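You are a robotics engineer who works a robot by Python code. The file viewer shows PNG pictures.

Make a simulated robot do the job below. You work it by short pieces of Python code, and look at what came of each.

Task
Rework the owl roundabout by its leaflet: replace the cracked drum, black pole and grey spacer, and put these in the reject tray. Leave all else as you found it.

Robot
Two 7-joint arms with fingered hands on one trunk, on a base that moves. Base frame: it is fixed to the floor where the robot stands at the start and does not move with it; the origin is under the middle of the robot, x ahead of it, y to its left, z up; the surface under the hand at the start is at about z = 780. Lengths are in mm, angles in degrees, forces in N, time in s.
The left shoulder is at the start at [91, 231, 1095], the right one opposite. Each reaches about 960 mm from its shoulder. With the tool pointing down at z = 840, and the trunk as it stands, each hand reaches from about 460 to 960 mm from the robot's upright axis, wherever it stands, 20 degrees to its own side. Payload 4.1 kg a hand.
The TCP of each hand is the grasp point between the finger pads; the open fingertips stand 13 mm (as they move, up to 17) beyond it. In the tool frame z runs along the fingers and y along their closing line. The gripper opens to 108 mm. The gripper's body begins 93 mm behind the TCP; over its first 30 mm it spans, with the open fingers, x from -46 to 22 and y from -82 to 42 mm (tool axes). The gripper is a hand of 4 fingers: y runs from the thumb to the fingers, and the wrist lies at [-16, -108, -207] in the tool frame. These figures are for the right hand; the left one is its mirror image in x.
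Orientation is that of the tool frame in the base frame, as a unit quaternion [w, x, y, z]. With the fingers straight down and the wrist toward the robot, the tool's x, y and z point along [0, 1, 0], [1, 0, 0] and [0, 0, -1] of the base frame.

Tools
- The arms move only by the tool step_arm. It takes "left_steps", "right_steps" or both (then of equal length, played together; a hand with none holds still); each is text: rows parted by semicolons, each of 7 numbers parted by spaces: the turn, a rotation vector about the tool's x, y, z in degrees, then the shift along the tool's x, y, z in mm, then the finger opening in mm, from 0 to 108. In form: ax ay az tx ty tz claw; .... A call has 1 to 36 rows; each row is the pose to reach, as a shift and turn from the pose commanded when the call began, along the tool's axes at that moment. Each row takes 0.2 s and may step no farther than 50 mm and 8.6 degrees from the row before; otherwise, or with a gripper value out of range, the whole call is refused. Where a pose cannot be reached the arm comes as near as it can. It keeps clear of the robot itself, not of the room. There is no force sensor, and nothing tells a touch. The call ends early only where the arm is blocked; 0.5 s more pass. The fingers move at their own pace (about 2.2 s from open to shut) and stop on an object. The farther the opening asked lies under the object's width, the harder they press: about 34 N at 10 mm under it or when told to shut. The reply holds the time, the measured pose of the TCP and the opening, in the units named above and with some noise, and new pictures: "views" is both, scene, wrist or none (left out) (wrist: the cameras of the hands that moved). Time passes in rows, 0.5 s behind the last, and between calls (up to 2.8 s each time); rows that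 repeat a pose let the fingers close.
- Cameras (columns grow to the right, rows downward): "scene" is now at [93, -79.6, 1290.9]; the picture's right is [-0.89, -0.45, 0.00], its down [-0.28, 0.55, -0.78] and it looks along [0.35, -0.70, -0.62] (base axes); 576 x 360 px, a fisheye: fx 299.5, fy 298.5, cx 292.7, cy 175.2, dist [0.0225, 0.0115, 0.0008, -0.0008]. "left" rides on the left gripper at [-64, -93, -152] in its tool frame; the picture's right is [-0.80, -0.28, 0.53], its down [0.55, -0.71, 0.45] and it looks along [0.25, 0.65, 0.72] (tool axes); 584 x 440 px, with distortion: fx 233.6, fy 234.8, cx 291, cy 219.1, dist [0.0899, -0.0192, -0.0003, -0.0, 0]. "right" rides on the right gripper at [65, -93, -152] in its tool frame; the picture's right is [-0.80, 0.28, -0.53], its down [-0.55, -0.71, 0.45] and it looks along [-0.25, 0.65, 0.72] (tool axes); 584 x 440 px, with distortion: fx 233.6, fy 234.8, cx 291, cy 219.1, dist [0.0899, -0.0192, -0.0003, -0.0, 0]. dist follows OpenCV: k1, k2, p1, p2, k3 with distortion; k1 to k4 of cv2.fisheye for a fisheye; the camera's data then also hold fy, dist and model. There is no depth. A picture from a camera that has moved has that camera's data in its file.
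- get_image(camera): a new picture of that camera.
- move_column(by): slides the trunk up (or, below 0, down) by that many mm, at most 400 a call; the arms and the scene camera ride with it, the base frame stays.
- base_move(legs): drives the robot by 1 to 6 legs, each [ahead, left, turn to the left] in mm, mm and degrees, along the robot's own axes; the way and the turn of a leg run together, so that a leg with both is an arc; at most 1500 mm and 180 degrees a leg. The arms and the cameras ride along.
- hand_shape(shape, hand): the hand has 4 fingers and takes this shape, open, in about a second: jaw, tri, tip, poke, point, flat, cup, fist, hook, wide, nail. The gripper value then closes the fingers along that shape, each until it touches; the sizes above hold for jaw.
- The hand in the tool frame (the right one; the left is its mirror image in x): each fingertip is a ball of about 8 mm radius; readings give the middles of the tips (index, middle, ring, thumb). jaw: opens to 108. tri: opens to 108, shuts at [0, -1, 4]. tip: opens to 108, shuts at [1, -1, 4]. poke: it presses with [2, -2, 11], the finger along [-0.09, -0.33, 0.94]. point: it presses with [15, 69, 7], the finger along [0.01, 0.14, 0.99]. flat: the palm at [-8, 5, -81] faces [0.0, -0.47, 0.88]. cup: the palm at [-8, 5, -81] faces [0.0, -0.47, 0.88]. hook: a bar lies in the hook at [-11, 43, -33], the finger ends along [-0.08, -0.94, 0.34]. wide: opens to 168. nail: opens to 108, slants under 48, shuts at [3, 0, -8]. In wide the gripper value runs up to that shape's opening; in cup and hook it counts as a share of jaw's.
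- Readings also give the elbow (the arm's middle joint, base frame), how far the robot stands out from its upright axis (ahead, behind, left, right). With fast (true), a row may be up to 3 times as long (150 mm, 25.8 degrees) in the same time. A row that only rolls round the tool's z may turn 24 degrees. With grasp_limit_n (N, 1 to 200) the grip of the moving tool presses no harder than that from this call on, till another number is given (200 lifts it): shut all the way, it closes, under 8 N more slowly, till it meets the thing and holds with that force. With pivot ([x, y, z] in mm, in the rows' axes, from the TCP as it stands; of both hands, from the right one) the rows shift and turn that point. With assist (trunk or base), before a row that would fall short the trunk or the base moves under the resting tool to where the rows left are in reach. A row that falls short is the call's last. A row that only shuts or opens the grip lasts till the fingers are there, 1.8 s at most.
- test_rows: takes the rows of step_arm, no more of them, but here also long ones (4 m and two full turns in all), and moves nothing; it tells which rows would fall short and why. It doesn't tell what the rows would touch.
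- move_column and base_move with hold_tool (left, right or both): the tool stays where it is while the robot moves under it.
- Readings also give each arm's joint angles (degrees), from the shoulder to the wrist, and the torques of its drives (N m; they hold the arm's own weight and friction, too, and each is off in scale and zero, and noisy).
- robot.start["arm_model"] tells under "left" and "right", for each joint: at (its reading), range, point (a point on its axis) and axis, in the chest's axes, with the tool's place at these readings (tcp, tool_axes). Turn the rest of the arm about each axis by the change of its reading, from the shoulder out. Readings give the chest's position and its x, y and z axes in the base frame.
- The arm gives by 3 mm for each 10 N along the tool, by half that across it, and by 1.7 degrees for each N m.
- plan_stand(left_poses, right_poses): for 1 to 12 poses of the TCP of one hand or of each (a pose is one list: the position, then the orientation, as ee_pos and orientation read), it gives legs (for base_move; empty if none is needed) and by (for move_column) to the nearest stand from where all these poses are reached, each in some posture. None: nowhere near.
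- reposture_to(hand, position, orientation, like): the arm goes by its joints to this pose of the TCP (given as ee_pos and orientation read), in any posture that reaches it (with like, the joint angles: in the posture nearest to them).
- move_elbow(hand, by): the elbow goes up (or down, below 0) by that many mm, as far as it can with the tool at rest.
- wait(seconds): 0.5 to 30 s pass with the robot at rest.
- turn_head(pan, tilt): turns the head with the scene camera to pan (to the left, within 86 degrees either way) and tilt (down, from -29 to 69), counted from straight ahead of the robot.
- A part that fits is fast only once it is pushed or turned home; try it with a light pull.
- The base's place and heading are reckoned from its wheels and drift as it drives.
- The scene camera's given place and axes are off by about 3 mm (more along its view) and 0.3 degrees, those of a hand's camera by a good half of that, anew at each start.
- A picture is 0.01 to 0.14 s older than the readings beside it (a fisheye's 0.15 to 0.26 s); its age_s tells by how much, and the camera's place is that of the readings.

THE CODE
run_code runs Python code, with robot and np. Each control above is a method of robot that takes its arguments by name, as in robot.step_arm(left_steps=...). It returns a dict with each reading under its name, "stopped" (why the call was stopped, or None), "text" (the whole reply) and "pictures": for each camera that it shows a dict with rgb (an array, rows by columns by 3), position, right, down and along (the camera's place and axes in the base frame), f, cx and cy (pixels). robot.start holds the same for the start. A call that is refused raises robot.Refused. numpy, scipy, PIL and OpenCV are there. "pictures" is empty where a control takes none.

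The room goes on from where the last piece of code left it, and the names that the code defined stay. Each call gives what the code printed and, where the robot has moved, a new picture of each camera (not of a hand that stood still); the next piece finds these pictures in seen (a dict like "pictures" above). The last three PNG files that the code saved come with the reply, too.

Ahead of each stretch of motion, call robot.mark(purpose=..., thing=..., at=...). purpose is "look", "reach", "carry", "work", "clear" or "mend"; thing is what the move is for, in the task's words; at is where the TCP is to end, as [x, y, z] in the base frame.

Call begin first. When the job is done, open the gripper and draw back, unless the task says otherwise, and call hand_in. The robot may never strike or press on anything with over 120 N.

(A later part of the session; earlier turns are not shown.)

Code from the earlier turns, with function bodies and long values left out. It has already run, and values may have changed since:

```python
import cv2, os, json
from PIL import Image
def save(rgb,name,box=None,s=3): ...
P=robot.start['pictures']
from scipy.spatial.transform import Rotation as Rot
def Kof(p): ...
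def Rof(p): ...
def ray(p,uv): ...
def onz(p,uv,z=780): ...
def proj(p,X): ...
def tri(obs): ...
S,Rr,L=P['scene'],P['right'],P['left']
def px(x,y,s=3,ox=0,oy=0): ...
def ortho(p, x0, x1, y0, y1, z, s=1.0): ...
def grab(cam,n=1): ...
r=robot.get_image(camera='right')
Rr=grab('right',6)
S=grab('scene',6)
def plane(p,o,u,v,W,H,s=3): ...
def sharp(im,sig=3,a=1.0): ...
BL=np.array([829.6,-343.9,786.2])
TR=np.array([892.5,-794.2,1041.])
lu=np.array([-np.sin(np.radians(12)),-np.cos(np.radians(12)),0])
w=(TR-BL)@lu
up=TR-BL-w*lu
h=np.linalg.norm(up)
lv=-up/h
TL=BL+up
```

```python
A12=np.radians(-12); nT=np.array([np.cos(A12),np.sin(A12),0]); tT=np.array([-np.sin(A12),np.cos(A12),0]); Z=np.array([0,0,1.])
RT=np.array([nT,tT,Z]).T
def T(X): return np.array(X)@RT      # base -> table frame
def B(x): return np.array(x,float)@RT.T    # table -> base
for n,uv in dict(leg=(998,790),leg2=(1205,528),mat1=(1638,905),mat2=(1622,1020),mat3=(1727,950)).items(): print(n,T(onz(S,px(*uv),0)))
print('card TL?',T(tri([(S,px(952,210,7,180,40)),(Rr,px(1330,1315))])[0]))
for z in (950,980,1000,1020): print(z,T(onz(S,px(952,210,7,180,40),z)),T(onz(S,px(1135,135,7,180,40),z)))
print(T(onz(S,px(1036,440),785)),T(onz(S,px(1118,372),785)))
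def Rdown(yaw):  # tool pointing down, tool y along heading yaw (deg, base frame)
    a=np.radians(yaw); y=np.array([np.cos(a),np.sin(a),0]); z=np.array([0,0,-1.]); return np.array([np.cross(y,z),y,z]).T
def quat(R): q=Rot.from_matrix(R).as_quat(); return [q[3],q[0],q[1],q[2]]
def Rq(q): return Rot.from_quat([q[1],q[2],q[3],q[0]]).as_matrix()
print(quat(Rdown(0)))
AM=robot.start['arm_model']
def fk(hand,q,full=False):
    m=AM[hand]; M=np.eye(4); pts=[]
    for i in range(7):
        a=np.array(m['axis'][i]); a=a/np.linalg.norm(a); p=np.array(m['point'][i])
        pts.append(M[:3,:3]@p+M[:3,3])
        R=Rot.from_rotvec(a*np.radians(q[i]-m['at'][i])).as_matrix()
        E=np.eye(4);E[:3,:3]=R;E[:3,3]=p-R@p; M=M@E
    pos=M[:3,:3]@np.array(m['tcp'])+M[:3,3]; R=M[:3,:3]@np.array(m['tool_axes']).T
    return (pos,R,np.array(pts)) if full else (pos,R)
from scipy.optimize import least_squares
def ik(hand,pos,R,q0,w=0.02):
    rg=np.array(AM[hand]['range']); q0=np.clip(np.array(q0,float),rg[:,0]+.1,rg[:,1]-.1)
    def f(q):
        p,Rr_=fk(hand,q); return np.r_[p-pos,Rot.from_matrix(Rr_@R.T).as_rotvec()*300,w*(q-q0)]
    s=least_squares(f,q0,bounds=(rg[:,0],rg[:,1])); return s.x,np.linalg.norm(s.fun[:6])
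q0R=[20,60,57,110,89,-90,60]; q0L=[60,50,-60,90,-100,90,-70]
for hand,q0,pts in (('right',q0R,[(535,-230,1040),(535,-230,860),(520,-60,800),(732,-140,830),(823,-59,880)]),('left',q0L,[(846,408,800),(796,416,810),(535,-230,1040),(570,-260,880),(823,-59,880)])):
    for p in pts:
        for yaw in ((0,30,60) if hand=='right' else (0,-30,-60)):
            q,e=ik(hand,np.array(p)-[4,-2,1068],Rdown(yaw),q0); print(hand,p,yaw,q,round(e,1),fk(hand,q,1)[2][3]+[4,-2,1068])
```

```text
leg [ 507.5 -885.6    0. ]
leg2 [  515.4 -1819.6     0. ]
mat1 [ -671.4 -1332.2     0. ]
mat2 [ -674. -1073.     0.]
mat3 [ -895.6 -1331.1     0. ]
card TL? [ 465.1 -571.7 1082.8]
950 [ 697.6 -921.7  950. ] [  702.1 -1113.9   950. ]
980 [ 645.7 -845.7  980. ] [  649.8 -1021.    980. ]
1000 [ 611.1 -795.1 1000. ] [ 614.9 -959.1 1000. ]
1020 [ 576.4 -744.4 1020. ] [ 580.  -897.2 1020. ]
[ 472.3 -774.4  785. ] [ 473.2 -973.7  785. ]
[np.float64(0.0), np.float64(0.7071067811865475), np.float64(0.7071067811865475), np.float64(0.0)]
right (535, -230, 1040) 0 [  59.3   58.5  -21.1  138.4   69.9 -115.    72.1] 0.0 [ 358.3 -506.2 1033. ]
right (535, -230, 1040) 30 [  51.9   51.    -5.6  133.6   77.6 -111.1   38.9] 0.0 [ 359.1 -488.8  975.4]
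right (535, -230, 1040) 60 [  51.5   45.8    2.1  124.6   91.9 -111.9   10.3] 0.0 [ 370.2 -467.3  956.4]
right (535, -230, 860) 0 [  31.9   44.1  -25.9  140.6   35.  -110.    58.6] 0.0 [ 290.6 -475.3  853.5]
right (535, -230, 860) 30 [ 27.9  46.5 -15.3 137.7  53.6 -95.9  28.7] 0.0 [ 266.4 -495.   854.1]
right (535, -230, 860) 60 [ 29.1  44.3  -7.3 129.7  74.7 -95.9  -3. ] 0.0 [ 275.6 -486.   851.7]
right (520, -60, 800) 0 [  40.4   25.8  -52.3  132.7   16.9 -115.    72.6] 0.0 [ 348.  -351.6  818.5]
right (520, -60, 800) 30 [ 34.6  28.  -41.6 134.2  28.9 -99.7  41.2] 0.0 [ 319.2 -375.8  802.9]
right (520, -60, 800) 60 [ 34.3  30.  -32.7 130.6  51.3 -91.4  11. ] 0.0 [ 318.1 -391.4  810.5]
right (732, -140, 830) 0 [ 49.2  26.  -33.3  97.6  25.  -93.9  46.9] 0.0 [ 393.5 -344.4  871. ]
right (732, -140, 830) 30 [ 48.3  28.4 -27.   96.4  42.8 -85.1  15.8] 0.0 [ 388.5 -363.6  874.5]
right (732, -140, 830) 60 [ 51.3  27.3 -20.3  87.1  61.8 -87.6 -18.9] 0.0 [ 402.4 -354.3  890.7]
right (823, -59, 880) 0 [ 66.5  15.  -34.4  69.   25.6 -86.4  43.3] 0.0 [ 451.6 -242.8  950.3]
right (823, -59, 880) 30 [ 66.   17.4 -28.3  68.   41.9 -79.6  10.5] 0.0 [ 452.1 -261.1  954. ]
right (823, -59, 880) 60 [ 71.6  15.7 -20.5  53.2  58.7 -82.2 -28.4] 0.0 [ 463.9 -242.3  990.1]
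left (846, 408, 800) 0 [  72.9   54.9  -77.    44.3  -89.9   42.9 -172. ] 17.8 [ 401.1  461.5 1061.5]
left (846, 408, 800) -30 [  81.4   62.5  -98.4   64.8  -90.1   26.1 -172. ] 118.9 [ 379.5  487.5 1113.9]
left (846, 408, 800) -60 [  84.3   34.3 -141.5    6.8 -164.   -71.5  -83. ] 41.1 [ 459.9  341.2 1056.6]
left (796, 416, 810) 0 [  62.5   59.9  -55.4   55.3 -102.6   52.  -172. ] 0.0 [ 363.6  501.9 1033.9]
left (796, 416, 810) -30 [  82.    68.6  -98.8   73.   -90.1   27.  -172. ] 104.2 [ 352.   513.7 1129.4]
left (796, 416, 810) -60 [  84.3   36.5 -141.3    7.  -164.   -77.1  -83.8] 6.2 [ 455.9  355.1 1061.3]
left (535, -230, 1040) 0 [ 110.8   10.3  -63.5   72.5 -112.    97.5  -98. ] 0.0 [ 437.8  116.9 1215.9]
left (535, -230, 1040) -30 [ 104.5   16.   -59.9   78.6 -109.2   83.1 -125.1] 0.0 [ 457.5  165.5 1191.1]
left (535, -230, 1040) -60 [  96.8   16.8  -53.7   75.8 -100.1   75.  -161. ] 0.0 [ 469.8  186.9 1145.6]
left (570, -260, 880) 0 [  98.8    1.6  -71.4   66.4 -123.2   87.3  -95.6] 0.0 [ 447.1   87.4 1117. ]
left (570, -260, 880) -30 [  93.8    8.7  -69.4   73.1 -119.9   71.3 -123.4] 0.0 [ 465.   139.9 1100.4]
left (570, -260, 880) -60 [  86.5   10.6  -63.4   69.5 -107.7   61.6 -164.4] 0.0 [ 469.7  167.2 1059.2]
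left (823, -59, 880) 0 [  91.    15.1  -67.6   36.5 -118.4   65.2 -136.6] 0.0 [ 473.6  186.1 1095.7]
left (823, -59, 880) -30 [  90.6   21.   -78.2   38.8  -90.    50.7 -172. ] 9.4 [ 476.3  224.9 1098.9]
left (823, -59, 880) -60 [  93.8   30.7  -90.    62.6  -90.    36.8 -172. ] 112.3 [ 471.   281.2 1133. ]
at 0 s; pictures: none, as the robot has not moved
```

```python
P0={'S':S,'R':Rr,'L':L}
def show(r):
    for h in ('left','right'):
        if h+'_ee_pos' in r:
            R=RT.T@Rq(r[h+'_orientation'])
            print(h,'T',T(r[h+'_ee_pos']),'y',np.round(R[:,1],3).tolist(),'z',np.round(R[:,2],3).tolist(),'open',r[h+'_opening'],r[h+'_shape'],'q',r[h+'_joint angles'],'elb',T(r[h+'_elbow']))
    print('t',r.get('time'),'stopped',r['stopped'],'base',r.get('robot x, y, heading'),'chest',r.get('chest position'))
tgt=B([-20,-450,0])
robot.mark(purpose='reach',thing='owl roundabout',at=[406,-557,1032])
a=np.radians(6); leg=[tgt[0]*np.cos(a)-tgt[1]*np.sin(a),tgt[0]*np.sin(a)+tgt[1]*np.cos(a),-12]
print(tgt,leg)
r=robot.base_move(legs=[[float(x) for x in leg]],hold_tool='both'); print(r['text']); show(r); last=r
```

```text
[-113.1 -436.     0. ] [np.float64(-66.92824637780951), np.float64(-445.4442836503699), -12]
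time: 6.6
left_ee_pos: [628.7, -31.4, 1074.6]
left_orientation: [0.0, 0.707, 0.708, 0.002]
left_opening: 107.6
left_shape: jaw
left_fingertips: [[-9.3, 60.9, 4.2], [10.3, 61.8, 3.8], [28.2, 62.1, -0.6], [6.4, -60.8, 2.9]]
left_joint angles: [88.4, 82.0, -62.1, 90.2, -97.4, 78.9, -142.1]
left_joint torques: [17.4, 3.77, 8.04, -2.28, 0.31, -0.65, 0.25]
left_elbow: [289.9, 208.5, 1196.6]
right_ee_pos: [408.7, -554.4, 1033.0]
right_orientation: [0.0, 0.707, 0.707, -0.003]
right_opening: 107.9
right_shape: jaw
right_fingertips: [[9.5, 61.5, 4.8], [-9.7, 61.8, 4.2], [-27.9, 61.3, -0.2], [-7.6, -60.9, 1.6]]
right_joint angles: [-25.3, 142.2, 42.8, 138.9, 84.4, -44.5, 82.0]
right_joint torques: [10.5, 3.87, 5.84, -6.69, -1.35, -0.01, 0.1]
right_elbow: [52.5, -780.5, 1354.8]
trunk travel left (down, up): [-574.0, 366.0]
robot x, y, heading: [-68.6, -295.7, -8.1]
stands out: [731.0, 289.0, 623.0, 546.0]
chest position: [-60.9, -295.0, 1068.5]
chest axes: [[0.9902, -0.1398, -0.0031], [0.1398, 0.9902, -0.0007], [0.0032, 0.0003, 1.0]]
head pan, tilt: [-63.1, 38.2]
cut short: leg 1
left T [ 621.5  100.  1074.6] y [0.978, 0.209, 0.003] z [0.002, 0.003, -1.0] open 107.6 jaw q [88.4, 82.0, -62.1, 90.2, -97.4, 78.9, -142.1] elb [ 240.2  264.2 1196.6]
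right T [ 515.  -457.3 1033. ] y [0.978, 0.208, -0.004] z [-0.003, -0.005, -1.0] open 107.9 jaw q [-25.3, 142.2, 42.8, 138.9, 84.4, -44.5, 82.0] elb [ 213.6 -752.5 1354.8]
t 6.6 stopped None base [-68.6, -295.7, -8.1] chest [-60.9, -295.0, 1068.5]
at 7 s; pictures: scene, right, left
```

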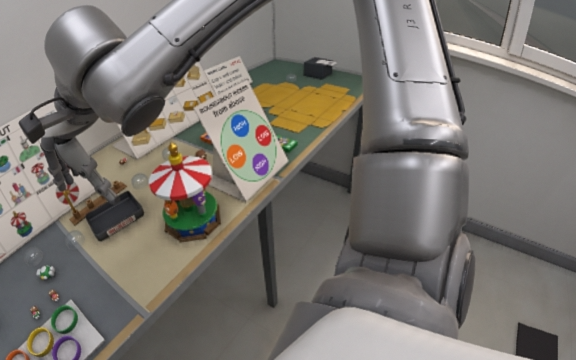

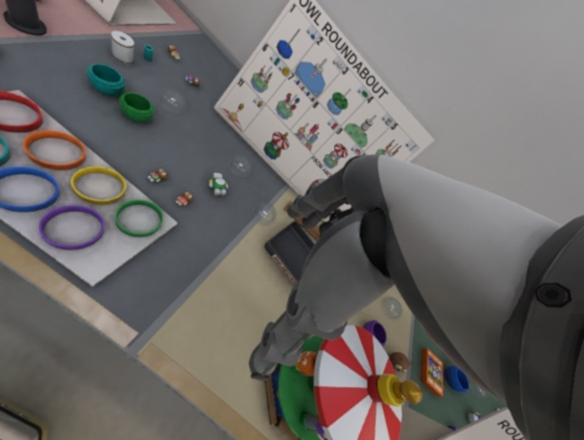

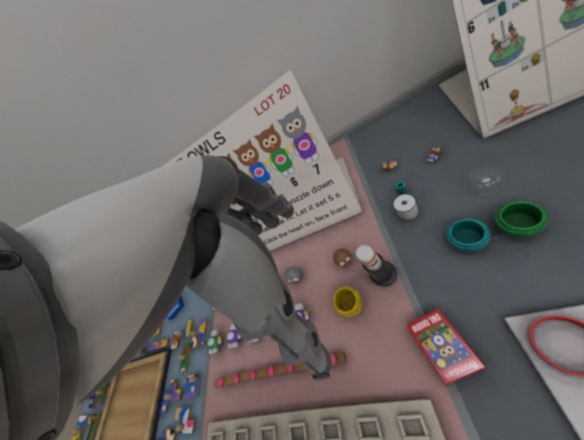

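```python
S1=grab('scene',6)
save(S1['rgb'],'a.png',box=(80,50,300,260),s=7)
def chest(r):
    return np.array(r['chest position']),np.array(r['chest axes']).T
def iks(hand,pos,R,qs,zel):
    rg=np.array(AM[hand]['range']); q0=np.clip(np.array(qs,float),rg[:,0]+.1,rg[:,1]-.1)
    def f(q):
        p,Rr_,pts=fk(hand,q,1); return np.r_[p-pos,Rot.from_matrix(Rr_@R.T).as_rotvec()*300,0.1*(pts[3][2]-zel)]
    s=least_squares(f,q0,bounds=(rg[:,0],rg[:,1]),max_nfev=60); return s.x,np.linalg.norm(s.fun[:6])
def Rtool(yaw,tilt=0,lean=0,hand='right'):
    # table-frame orientation. yaw: heading of tool y; tilt: about tool y, index side up; lean: about tool x, + = wrist lower toward robot
    s=1 if hand=='right' else -1
    return Rdown(yaw)@Rot.from_euler('y',s*tilt,degrees=True).as_matrix()@Rot.from_euler('x',-lean,degrees=True).as_matrix()
print(np.round(Rtool(0,30),2).tolist(),np.round(Rtool(0,0,20),2).tolist())
for up in (0,100):
  print('trunk',up)
  for hand,q0,p,o in (('right',[50,60,0,120,80,-100,50],(555,-200,990),(20,0)),('right',[50,60,0,120,80,-100,50],(555,-200,1060),(20,0)),('right',[50,60,0,120,80,-100,50],(530,-60,800),(20,0)),('right',[50,60,0,120,80,-100,50],(530,-220,860),(0,30))):
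    for zel in (-150,-50,50,150):
        q,e=iks(hand,np.array(p)-[4,-2,1068+up],Rtool(*o,hand=hand),q0,zel); print(hand,p,o,q,round(e,1),fk(hand,q,1)[2][3]+[4,-2,1068+up])
```

```text
[[0.0, 1.0, 0.0], [0.87, 0.0, 0.5], [0.5, 0.0, -0.87]] [[0.0, 0.94, 0.34], [1.0, 0.0, 0.0], [0.0, 0.34, -0.94]]
trunk 0
right (555, -200, 990) (20, 0) [  49.2   42.4  -13.3  135.    60.4 -115.    45.6] 0.2 [ 372.2 -447.4  928. ]
right (555, -200, 990) (20, 0) [ 54.9  60.7 -27.5 136.   68.2 -95.6  54. ] 0.0 [ 340.  -520.4 1018. ]
right (555, -200, 990) (20, 0) [ 69.1  75.1 -49.3 136.9  71.7 -77.   59.8] 0.0 [ 307.2 -550.4 1118. ]
right (555, -200, 990) (20, 0) [ 97.3  82.6 -85.7 137.6  71.7 -58.9  65.2] 0.0 [ 277.9 -543.7 1218. ]
right (555, -200, 1060) (20, 0) [  59.3   48.1  -13.1  131.4   71.1 -115.    50.1] 1.3 [ 391.  -460.2 1000.1]
right (555, -200, 1060) (20, 0) [  60.4   52.   -16.1  131.5   73.2 -110.9   51.6] 0.0 [ 382.4 -476.6 1018. ]
right (555, -200, 1060) (20, 0) [ 70.7  70.5 -36.  132.3  80.5 -88.8  56.2] 0.0 [ 329.5 -534.  1118. ]
right (555, -200, 1060) (20, 0) [ 94.9  81.9 -68.9 133.3  84.3 -68.9  58.5] 0.0 [ 280.4 -542.2 1218. ]
right (530, -60, 800) (20, 0) [ 51.2  43.3 -62.7 134.6  32.  -89.6  70.7] 0.0 [ 374.8 -436.3  918. ]
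right (530, -60, 800) (20, 0) [ 67.   51.1 -81.3 135.4  33.9 -77.5  84.9] 0.0 [ 401.4 -451.9 1018. ]
right (530, -60, 800) (20, 0) [  85.5   53.3 -103.   135.2   31.9  -65.    99.6] 0.0 [ 418.1 -434.5 1118. ]
right (530, -60, 800) (20, 0) [ 105.4   48.6 -126.8  133.7   24.9  -51.2  118.8] 0.0 [ 424.  -379.3 1218. ]
right (530, -220, 860) (0, 30) [ 19.7  64.  -21.5 140.   51.6 -66.4  73.9] 0.0 [ 197.3 -570.5  918. ]
right (530, -220, 860) (0, 30) [ 30.   79.2 -40.6 140.1  47.3 -50.1  86.2] 0.0 [ 201.2 -599.2 1018. ]
right (530, -220, 860) (0, 30) [ 58.9  89.5 -79.8 139.3  34.1 -34.5 103.9] 0.0 [ 216.6 -596.2 1118. ]
right (530, -220, 860) (0, 30) [ 105.4   86.2 -138.6  132.4   -1.8  -19.3  143.7] 0.0 [ 248.5 -559.3 1218. ]
trunk 100
right (555, -200, 990) (20, 0) [ 39.8  52.4 -28.3 137.1  51.4 -94.8  48.3] 0.0 [ 312.1 -505.  1018. ]
right (555, -200, 990) (20, 0) [ 50.7  67.4 -46.1 138.   54.5 -78.3  58.6] 0.0 [ 304.5 -548.1 1118. ]
right (555, -200, 990) (20, 0) [ 70.9  77.1 -73.4 138.6  53.2 -62.5  68.2] 0.0 [ 299.9 -555.3 1218. ]
right (555, -200, 990) (20, 0) [ 101.2   78.5 -112.1  138.    46.5  -46.2   80.8] 0.0 [ 299.3 -530.  1318. ]
right (555, -200, 1060) (20, 0) [  45.7   44.8  -16.9  136.1   57.8 -109.8   45.8] 0.0 [ 353.7 -463.6 1018. ]
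right (555, -200, 1060) (20, 0) [ 53.1  63.3 -32.7 137.1  64.7 -90.   55.2] 0.0 [ 326.3 -531.9 1118. ]
right (555, -200, 1060) (20, 0) [ 69.1  76.3 -55.9 138.   66.8 -72.4  61.9] 0.0 [ 301.9 -553.9 1218. ]
right (555, -200, 1060) (20, 0) [ 98.5  82.  -93.5 138.5  64.9 -54.9  69. ] 0.0 [ 281.2 -541.7 1318. ]
right (530, -60, 800) (20, 0) [ 51.6  45.1 -80.3 126.7  20.1 -74.9  79. ] 0.0 [ 368.  -445.7 1018. ]
right (530, -60, 800) (20, 0) [  70.4   48.  -102.4  126.7   19.2  -65.1   97.8] 0.0 [ 413.8 -433.  1118. ]
right (530, -60, 800) (20, 0) [  90.1   43.5 -125.9  125.4   14.   -54.7  120.3] 0.0 [ 446.9 -377.8 1218. ]
right (530, -60, 800) (20, 0) [ 107.    31.2 -147.   122.6    2.8  -45.2  149.8] 0.2 [ 457.9 -278.2 1300.9]
right (530, -220, 860) (0, 30) [ 17.   66.5 -39.  133.3  35.7 -49.7  78.4] 0.0 [ 178.3 -576.7 1018. ]
right (530, -220, 860) (0, 30) [ 36.5  79.  -68.3 131.8  21.6 -35.3 101.6] 0.0 [ 215.9 -594.1 1118. ]
right (530, -220, 860) (0, 30) [  72.9   81.7 -114.9  125.8  -10.6  -23.7  142.6] 0.0 [ 269.7 -573.  1218. ]
right (530, -220, 860) (0, 30) [  91.    76.9 -136.6  121.   -32.8  -22.   172. ] 0.8 [ 304.3 -543.3 1267.9]
at 7 s; pictures: a.png
```

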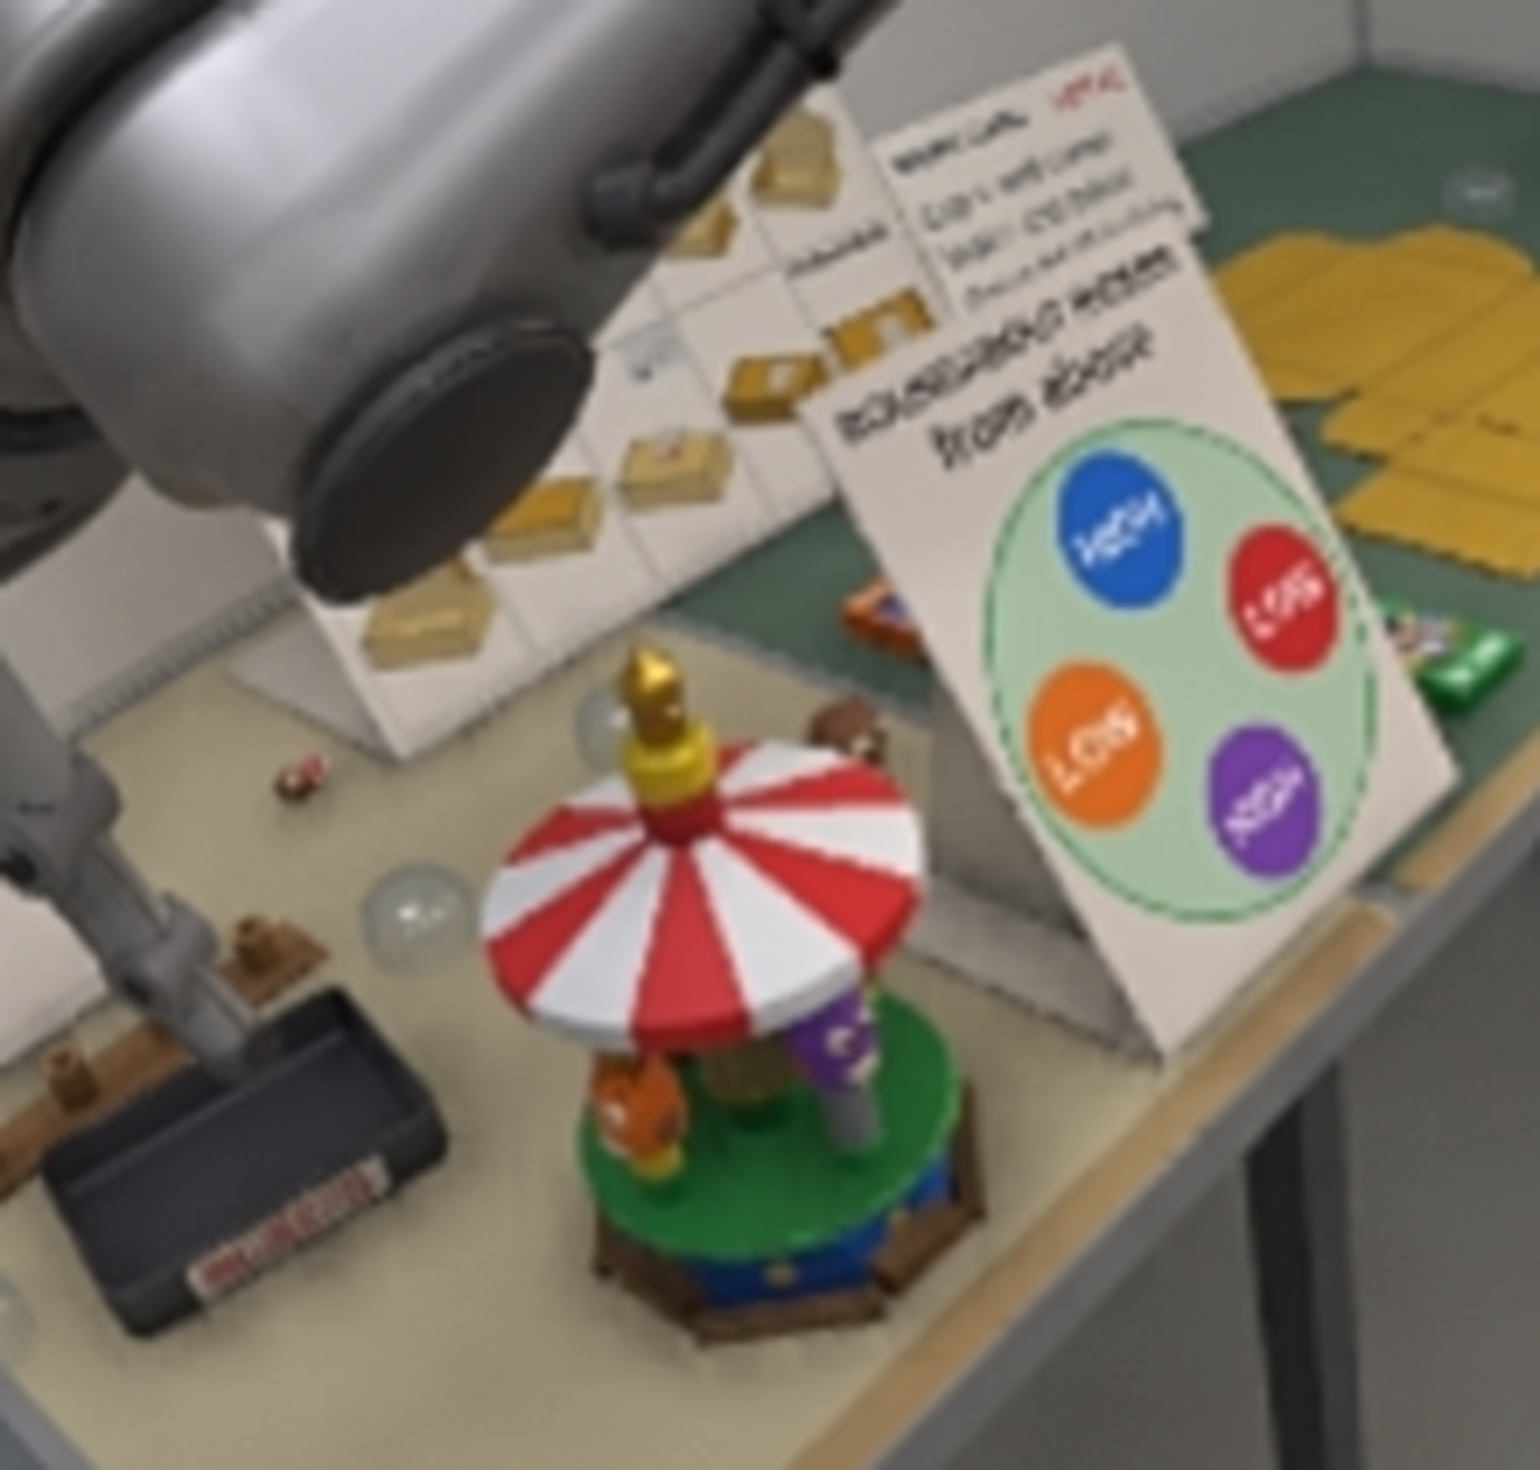

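```python
robot.mark(purpose='reach',thing='owl roundabout',at=B([454,-629,1083]).tolist())
r=robot.move_elbow(hand='right',by=-190); show(r)
r=robot.move_column(by=50); show(r)
x,y,hd=r['robot x, y, heading']
d=B([-55,-440,0])[:2]-[x,y]; turn=-12-hd; a=-np.radians(hd+turn/2)
leg=[d[0]*np.cos(a)-d[1]*np.sin(a),d[0]*np.sin(a)+d[1]*np.cos(a),turn]; print(leg)
r=robot.base_move(legs=[[float(v) for v in leg]]); show(r)
r=robot.turn_head(pan=-8,tilt=42); show(r); last=r
```

```text
left T [ 623.5  100.7 1074.8] y [0.978, 0.208, 0.001] z [0.001, 0.002, -1.0] open 107.6 jaw q [88.4, 82.0, -62.1, 90.3, -97.4, 78.8, -142.0] elb [ 239.9  265.5 1196.9]
right T [ 515.5 -458.2 1032.3] y [0.979, 0.205, -0.001] z [-0.001, -0.004, -1.0] open 107.9 jaw q [-66.2, 134.0, 88.4, 138.0, 79.0, -67.5, 78.7] elb [ 268.7 -810.1 1251.9]
t 8.1 stopped None base [-68.6, -295.6, -8.1] chest [-60.1, -296.4, 1067.0]
left T [ 622.1   99.3 1124.6] y [0.978, 0.209, 0.001] z [0.001, 0.002, -1.0] open 107.6 jaw q [88.7, 82.0, -62.4, 90.2, -97.3, 78.9, -142.1] elb [ 240.8  265.  1244.3]
right T [ 515.1 -458.3 1081.4] y [0.978, 0.208, -0.004] z [-0.003, -0.005, -1.0] open 107.9 jaw q [-66.1, 134.0, 88.5, 137.9, 79.3, -67.5, 78.6] elb [ 269.5 -806.9 1304.1]
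t 9.4 stopped None base [-68.6, -295.6, -8.1] chest [-61.9, -295.9, 1116.7]
[np.float64(-53.97721552857439), np.float64(-134.83821013460872), -3.9000000000000004]
left T [ 601.4  -82.9 1126.1] y [0.99, 0.14, 0.003] z [0.002, 0.003, -1.0] open 107.6 jaw q [88.8, 82.0, -62.4, 90.2, -97.3, 78.9, -142.0] elb [ 232.9  108.6 1248.4]
right T [ 454.  -631.5 1081.2] y [0.991, 0.137, -0.003] z [-0.002, -0.003, -1.0] open 107.9 jaw q [-66.0, 134.0, 88.5, 137.9, 79.3, -67.6, 78.6] elb [ 182.1 -962.4 1303.8]
t 11.2 stopped None base [-141.2, -416.6, -11.8] chest [-136.0, -421.1, 1116.8]
left T [ 600.7  -81.7 1125.3] y [0.99, 0.14, -0.0] z [-0.0, 0.003, -1.0] open 107.6 jaw q [88.8, 82.0, -62.4, 90.2, -97.3, 78.9, -142.1] elb [ 231.4  108.9 1246.6]
right T [ 454.5 -629.8 1081.2] y [0.991, 0.137, -0.004] z [-0.003, -0.005, -1.0] open 107.9 jaw q [-66.0, 134.0, 88.5, 137.9, 79.3, -67.6, 78.6] elb [ 183.1 -965.2 1302.7]
t 12.8 stopped None base [-141.1, -416.4, -11.8] chest [-138.1, -420.2, 1115.4]
at 13 s; pictures: scene, right, left
```

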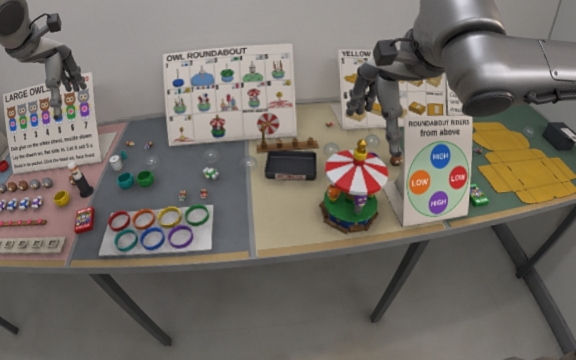

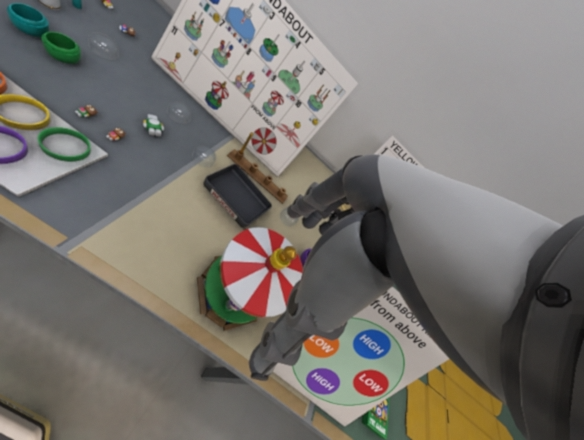

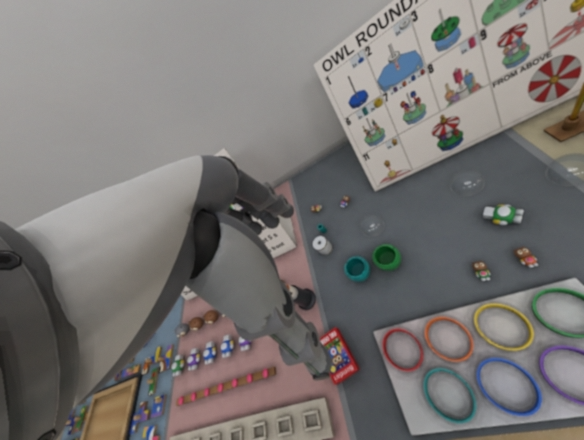

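```python
ps=[robot.get_image(camera='right')['pictures']['right'] for i in range(4)]
for p in ps: print(np.round(p['position'],2).tolist(),np.round(p['along'],4).tolist(),p['age_s'])
print(np.abs(ps[0]['rgb'].astype(int)-ps[1]['rgb']).mean())
S2=grab('scene',12); R2=grab('right',12); L2=grab('left',12)
save(S2['rgb'],'a.png',box=(240,110,420,250),s=9)
save(R2['rgb'],'b.png',box=(180,110,360,340),s=7)
save(L2['rgb'],'c.png',box=(280,90,584,300),s=5)
```

```text
[225.9, -638.9, 1233.4] [0.6272, -0.2981, -0.7195] 0.1
[225.9, -638.9, 1233.4] [0.6272, -0.2981, -0.7195] 0.1
[225.9, -638.9, 1233.4] [0.6272, -0.2981, -0.7195] 0.1
[225.9, -638.9, 1233.4] [0.6272, -0.2981, -0.7195] 0.1
7.247705220008302
at 13 s; pictures: a.png, b.png, c.png
```

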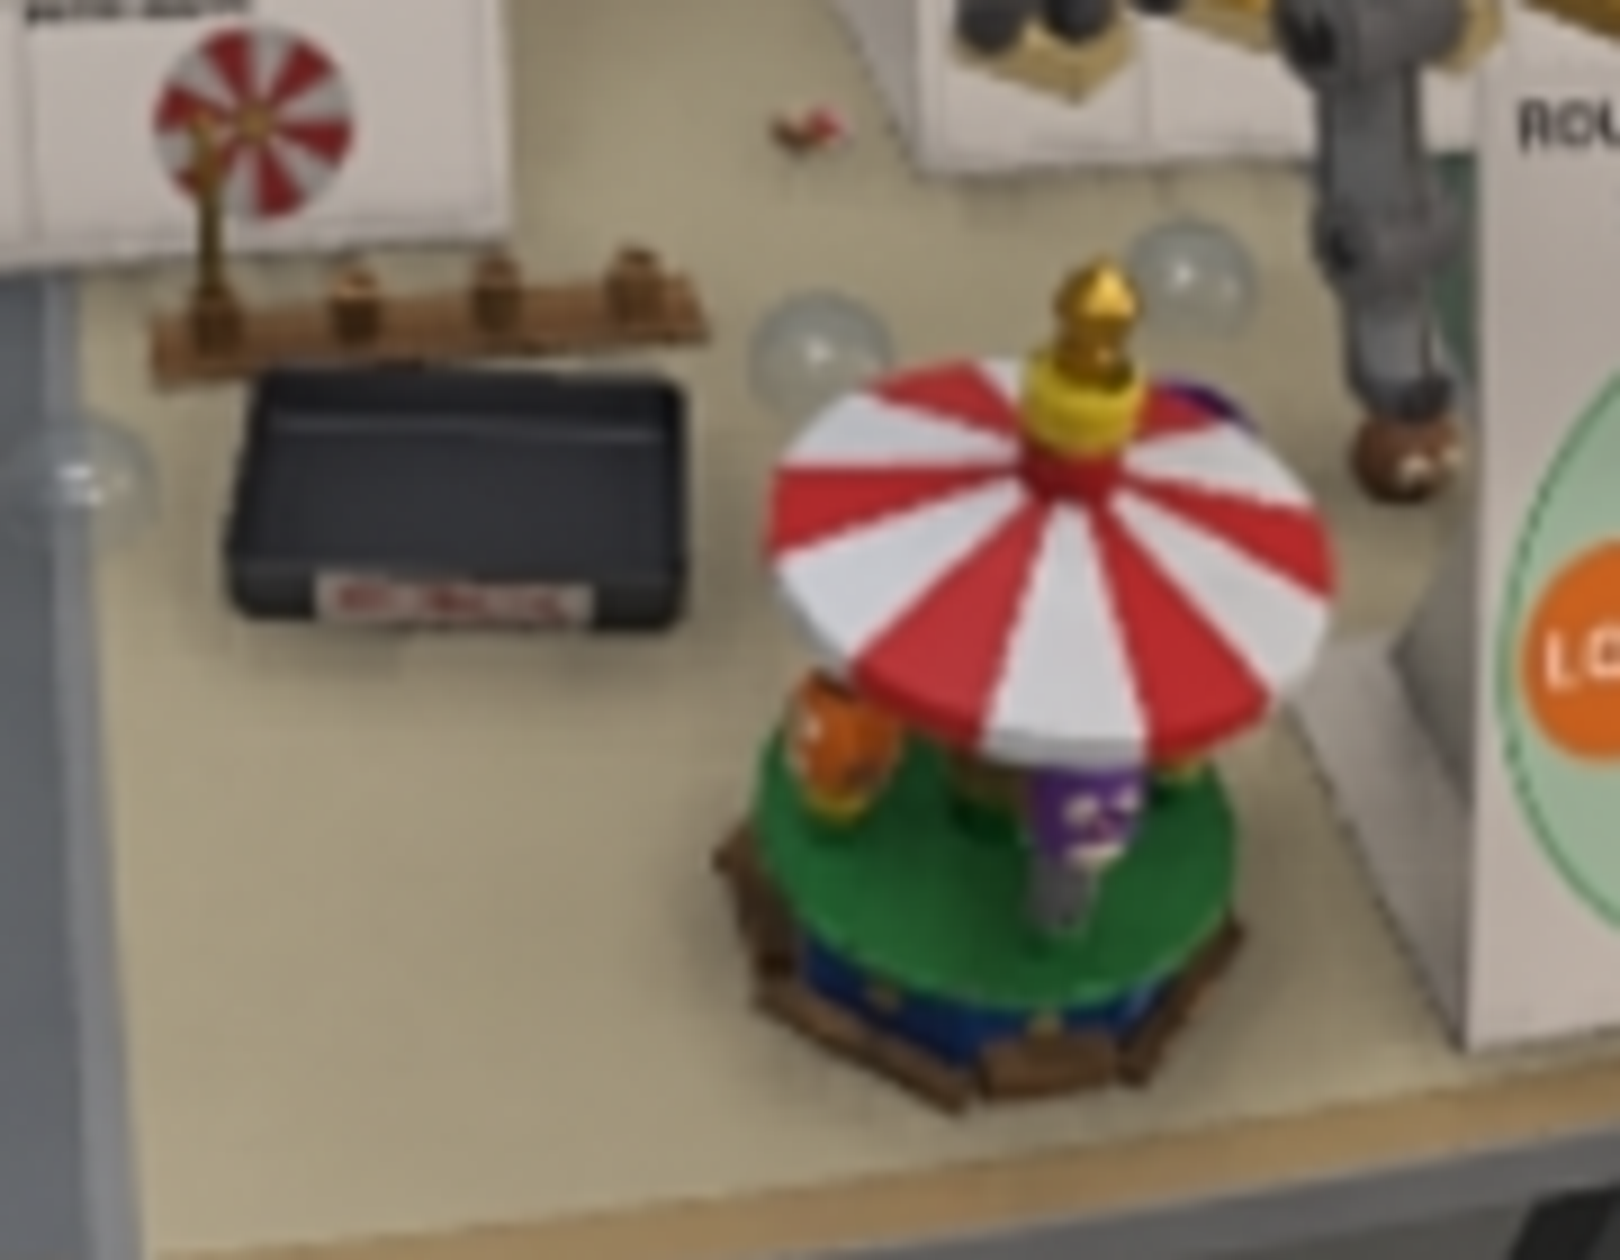

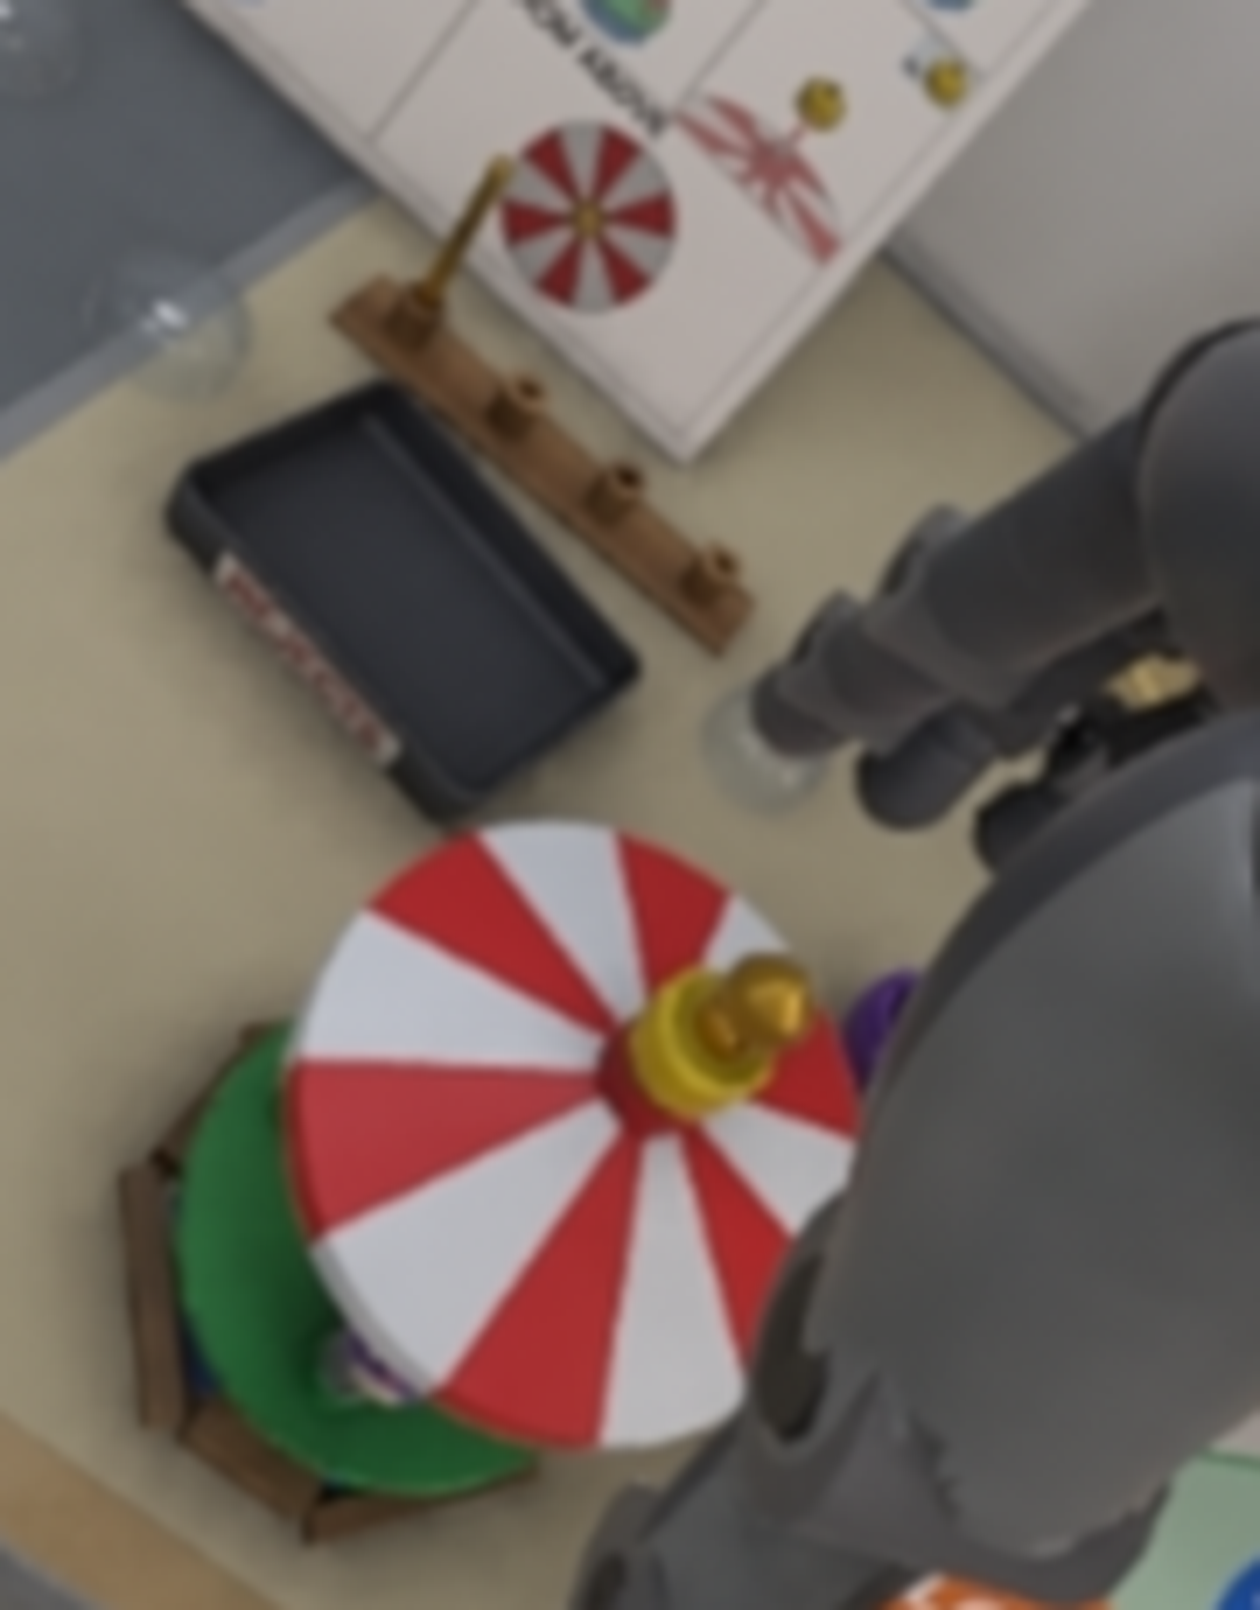

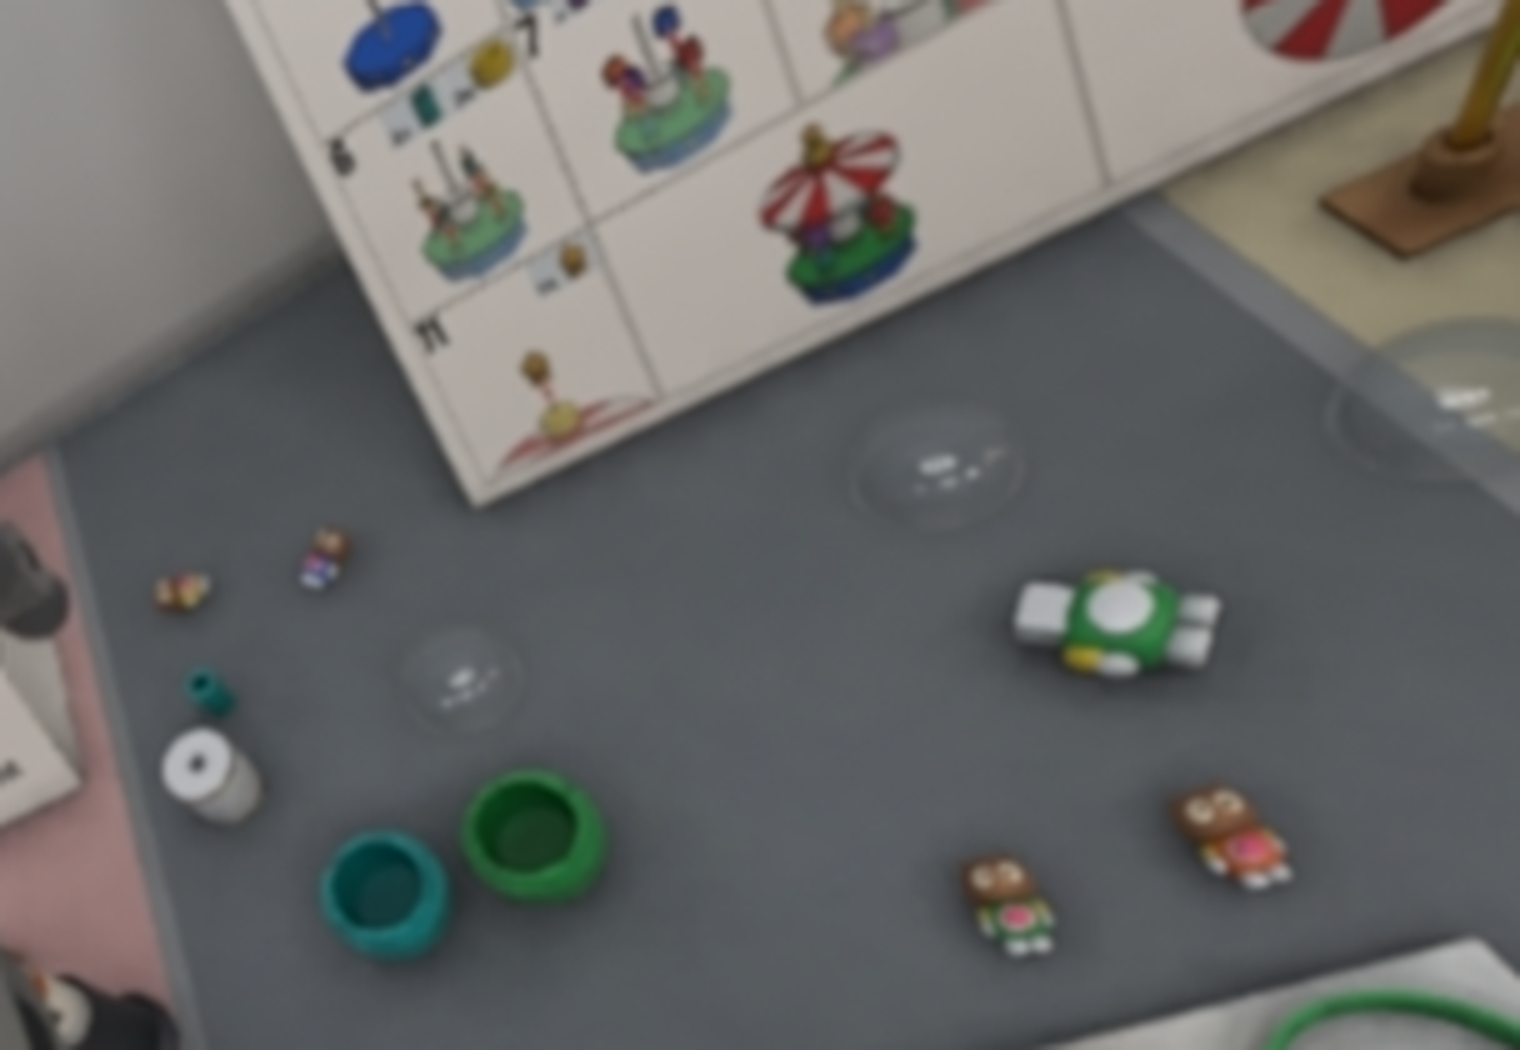

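```python
def toT(p):
    q=dict(p)
    for k in ('position','right','down','along'): q[k]=T(p[k])
    return q
S2,R2,L2,S1,S0,R0,L0=[toT(p) for p in (S2,R2,L2,S1,P0['S'],P0['R'],P0['L'])]
s=lambda x,y:px(x,y,9,240,110); rr=lambda x,y:px(x,y,7,180,110); ll=lambda x,y:px(x,y,5,280,90)
print('finial tip',tri([(S2,s(1105,262)),(R2,rr(798,1008))]))
print('canopy v1',tri([(S2,s(860,660)),(R2,rr(315,1243))]))
print('canopy v2',tri([(S2,s(987,728)),(R2,rr(437,1392))]))
print('canopy v0',tri([(S2,s(775,563)),(R2,rr(297,1062))]))
print('canopy v-1',tri([(S2,s(780,465)),(R2,rr(368,908))]))
print('canopy v3',tri([(S2,s(1145,738)),(R2,rr(602,1445))]))
print('pole top',tri([(S2,s(204,118)),(R2,rr(503,160))]))
print('sock1 top',tri([(S2,s(213,300)),(R2,rr(426,296)),(L2,ll(1468,145))]))
print('sock2 top',tri([(S2,s(355,279)),(R2,rr(526,388))]))
print('sock3 top',tri([(S2,s(497,266)),(R2,rr(627,476))]))
print('sock4 top',tri([(S2,s(638,256)),(R2,rr(720,561))]))
print('rack corner',tri([(S2,s(156,380)),(R2,rr(331,319)),(L2,ll(1402,250))]))
print('rack corner',tri([(S2,s(712,330)),(R2,rr(722,652))]))
print('leaflet BR',tri([(S2,s(512,240)),(R2,rr(687,467))]))
print('tray',tri([(S2,s(226,560)),(R2,rr(188,470))]),tri([(S2,s(690,565)),(R2,rr(465,812))]),tri([(S2,s(686,375)),(R2,rr(643,668))]),tri([(S2,s(255,370)),(R2,rr(388,378))]))
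def view(p,c,half,s=None,name=None,N=900,up=(0,0,1)):
    # pinhole view aimed at c, upright; half = half width in mm at c
    o=np.array(p['position']); c=np.array(c,float); a=c-o; a/=np.linalg.norm(a)
    r_=np.cross(a,up); r_/=np.linalg.norm(r_); d=np.cross(a,r_)
    g=(np.arange(N)+.5-N/2)/(N/2)*half; V,U=np.meshgrid(g,g,indexing='ij')
    X=c+U.ravel()[:,None]*r_+V.ravel()[:,None]*d
    uv=proj(p,X).astype(np.float32)
    im=cv2.remap(p['rgb'],uv[:,0].reshape(N,N),uv[:,1].reshape(N,N),cv2.INTER_CUBIC)
    f=np.linalg.norm(c-o)*N/2/half
    return dict(position=o,right=r_,down=d,along=a,f=f,fy=f,cx=N/2-.5,cy=N/2-.5,dist=np.zeros(5),model='radial',rgb=im)
def gam(im,g=0.7): return (255*(im/255.)**g).astype(np.uint8)
def tile(vs,name,cols=2,g=0.8):
    ims=[gam(v['rgb'] if isinstance(v,dict) else v,g) for v in vs]
    while len(ims)%cols: ims.append(np.zeros_like(ims[0]))
    Image.fromarray(np.vstack([np.hstack(ims[i:i+cols]) for i in range(0,len(ims),cols)])).save(name)
tile([view(p,(535,-650,890),130) for p in (S0,S1,S2,R0)],'a.png')
save(S2['rgb'],'b.png',box=(60,110,260,270),s=7)
```

```text
finial tip (array([ 523.8, -650.5, 1010.1]), [[1.7, 0.3], [-1.4, -2.4]])
canopy v1 (array([ 469.6, -601.3,  949.1]), [[8.4, 1.1], [-7.3, -11.0]])
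canopy v2 (array([ 467.8, -634.5,  929.3]), [[9.7, -0.2], [-9.7, -11.3]])
canopy v0 (array([ 488.2, -582.6,  960.4]), [[6.4, 1.8], [-4.7, -9.2]])
canopy v-1 (array([ 513.2, -581.7,  968.1]), [[2.6, 1.2], [-1.5, -4.1]])
canopy v3 (array([ 487.6, -679.7,  901.6]), [[7.7, -0.8], [-8.0, -8.2]])
pole top (array([ 817.6, -468.1,  877.2]), [[0.3, 0.5], [0.2, -0.8]])
sock1 top (array([ 814.6, -468.2,  809.9]), [[0.7, -0.2], [-0.3, -0.6], [-0.7, 0.9]])
sock2 top (array([ 815. , -515.1,  810.3]), [[0.6, 0.6], [0.0, -1.0]])
sock3 top (array([ 814.6, -562.9,  811.1]), [[0.6, 0.6], [-0.0, -1.0]])
sock4 top (array([ 807. , -609.1,  816.6]), [[0.6, 0.5], [-0.1, -0.9]])
rack corner (array([ 800.6, -447.4,  787.6]), [[0.9, 0.3], [0.5, -1.5], [-0.5, 1.8]])
rack corner (array([ 793.8, -632.5,  793.7]), [[0.5, 0.3], [-0.1, -0.7]])
leaflet BR (array([ 882.4, -578.2,  774.3]), [[0.4, 0.4], [0.0, -0.7]])
tray (array([ 692.1, -462. ,  800.7]), [[0.3, 0.3], [-0.0, -0.6]]) (array([ 638.9, -592.5,  828.7]), [[1.0, 0.5], [-0.4, -1.4]]) (array([ 735.1, -610.2,  821.7]), [[0.5, 0.3], [-0.1, -0.7]]) (array([ 781.3, -478.8,  801.4]), [[0.6, 0.7], [0.0, -1.1]])
at 13 s; pictures: a.png, b.png
```

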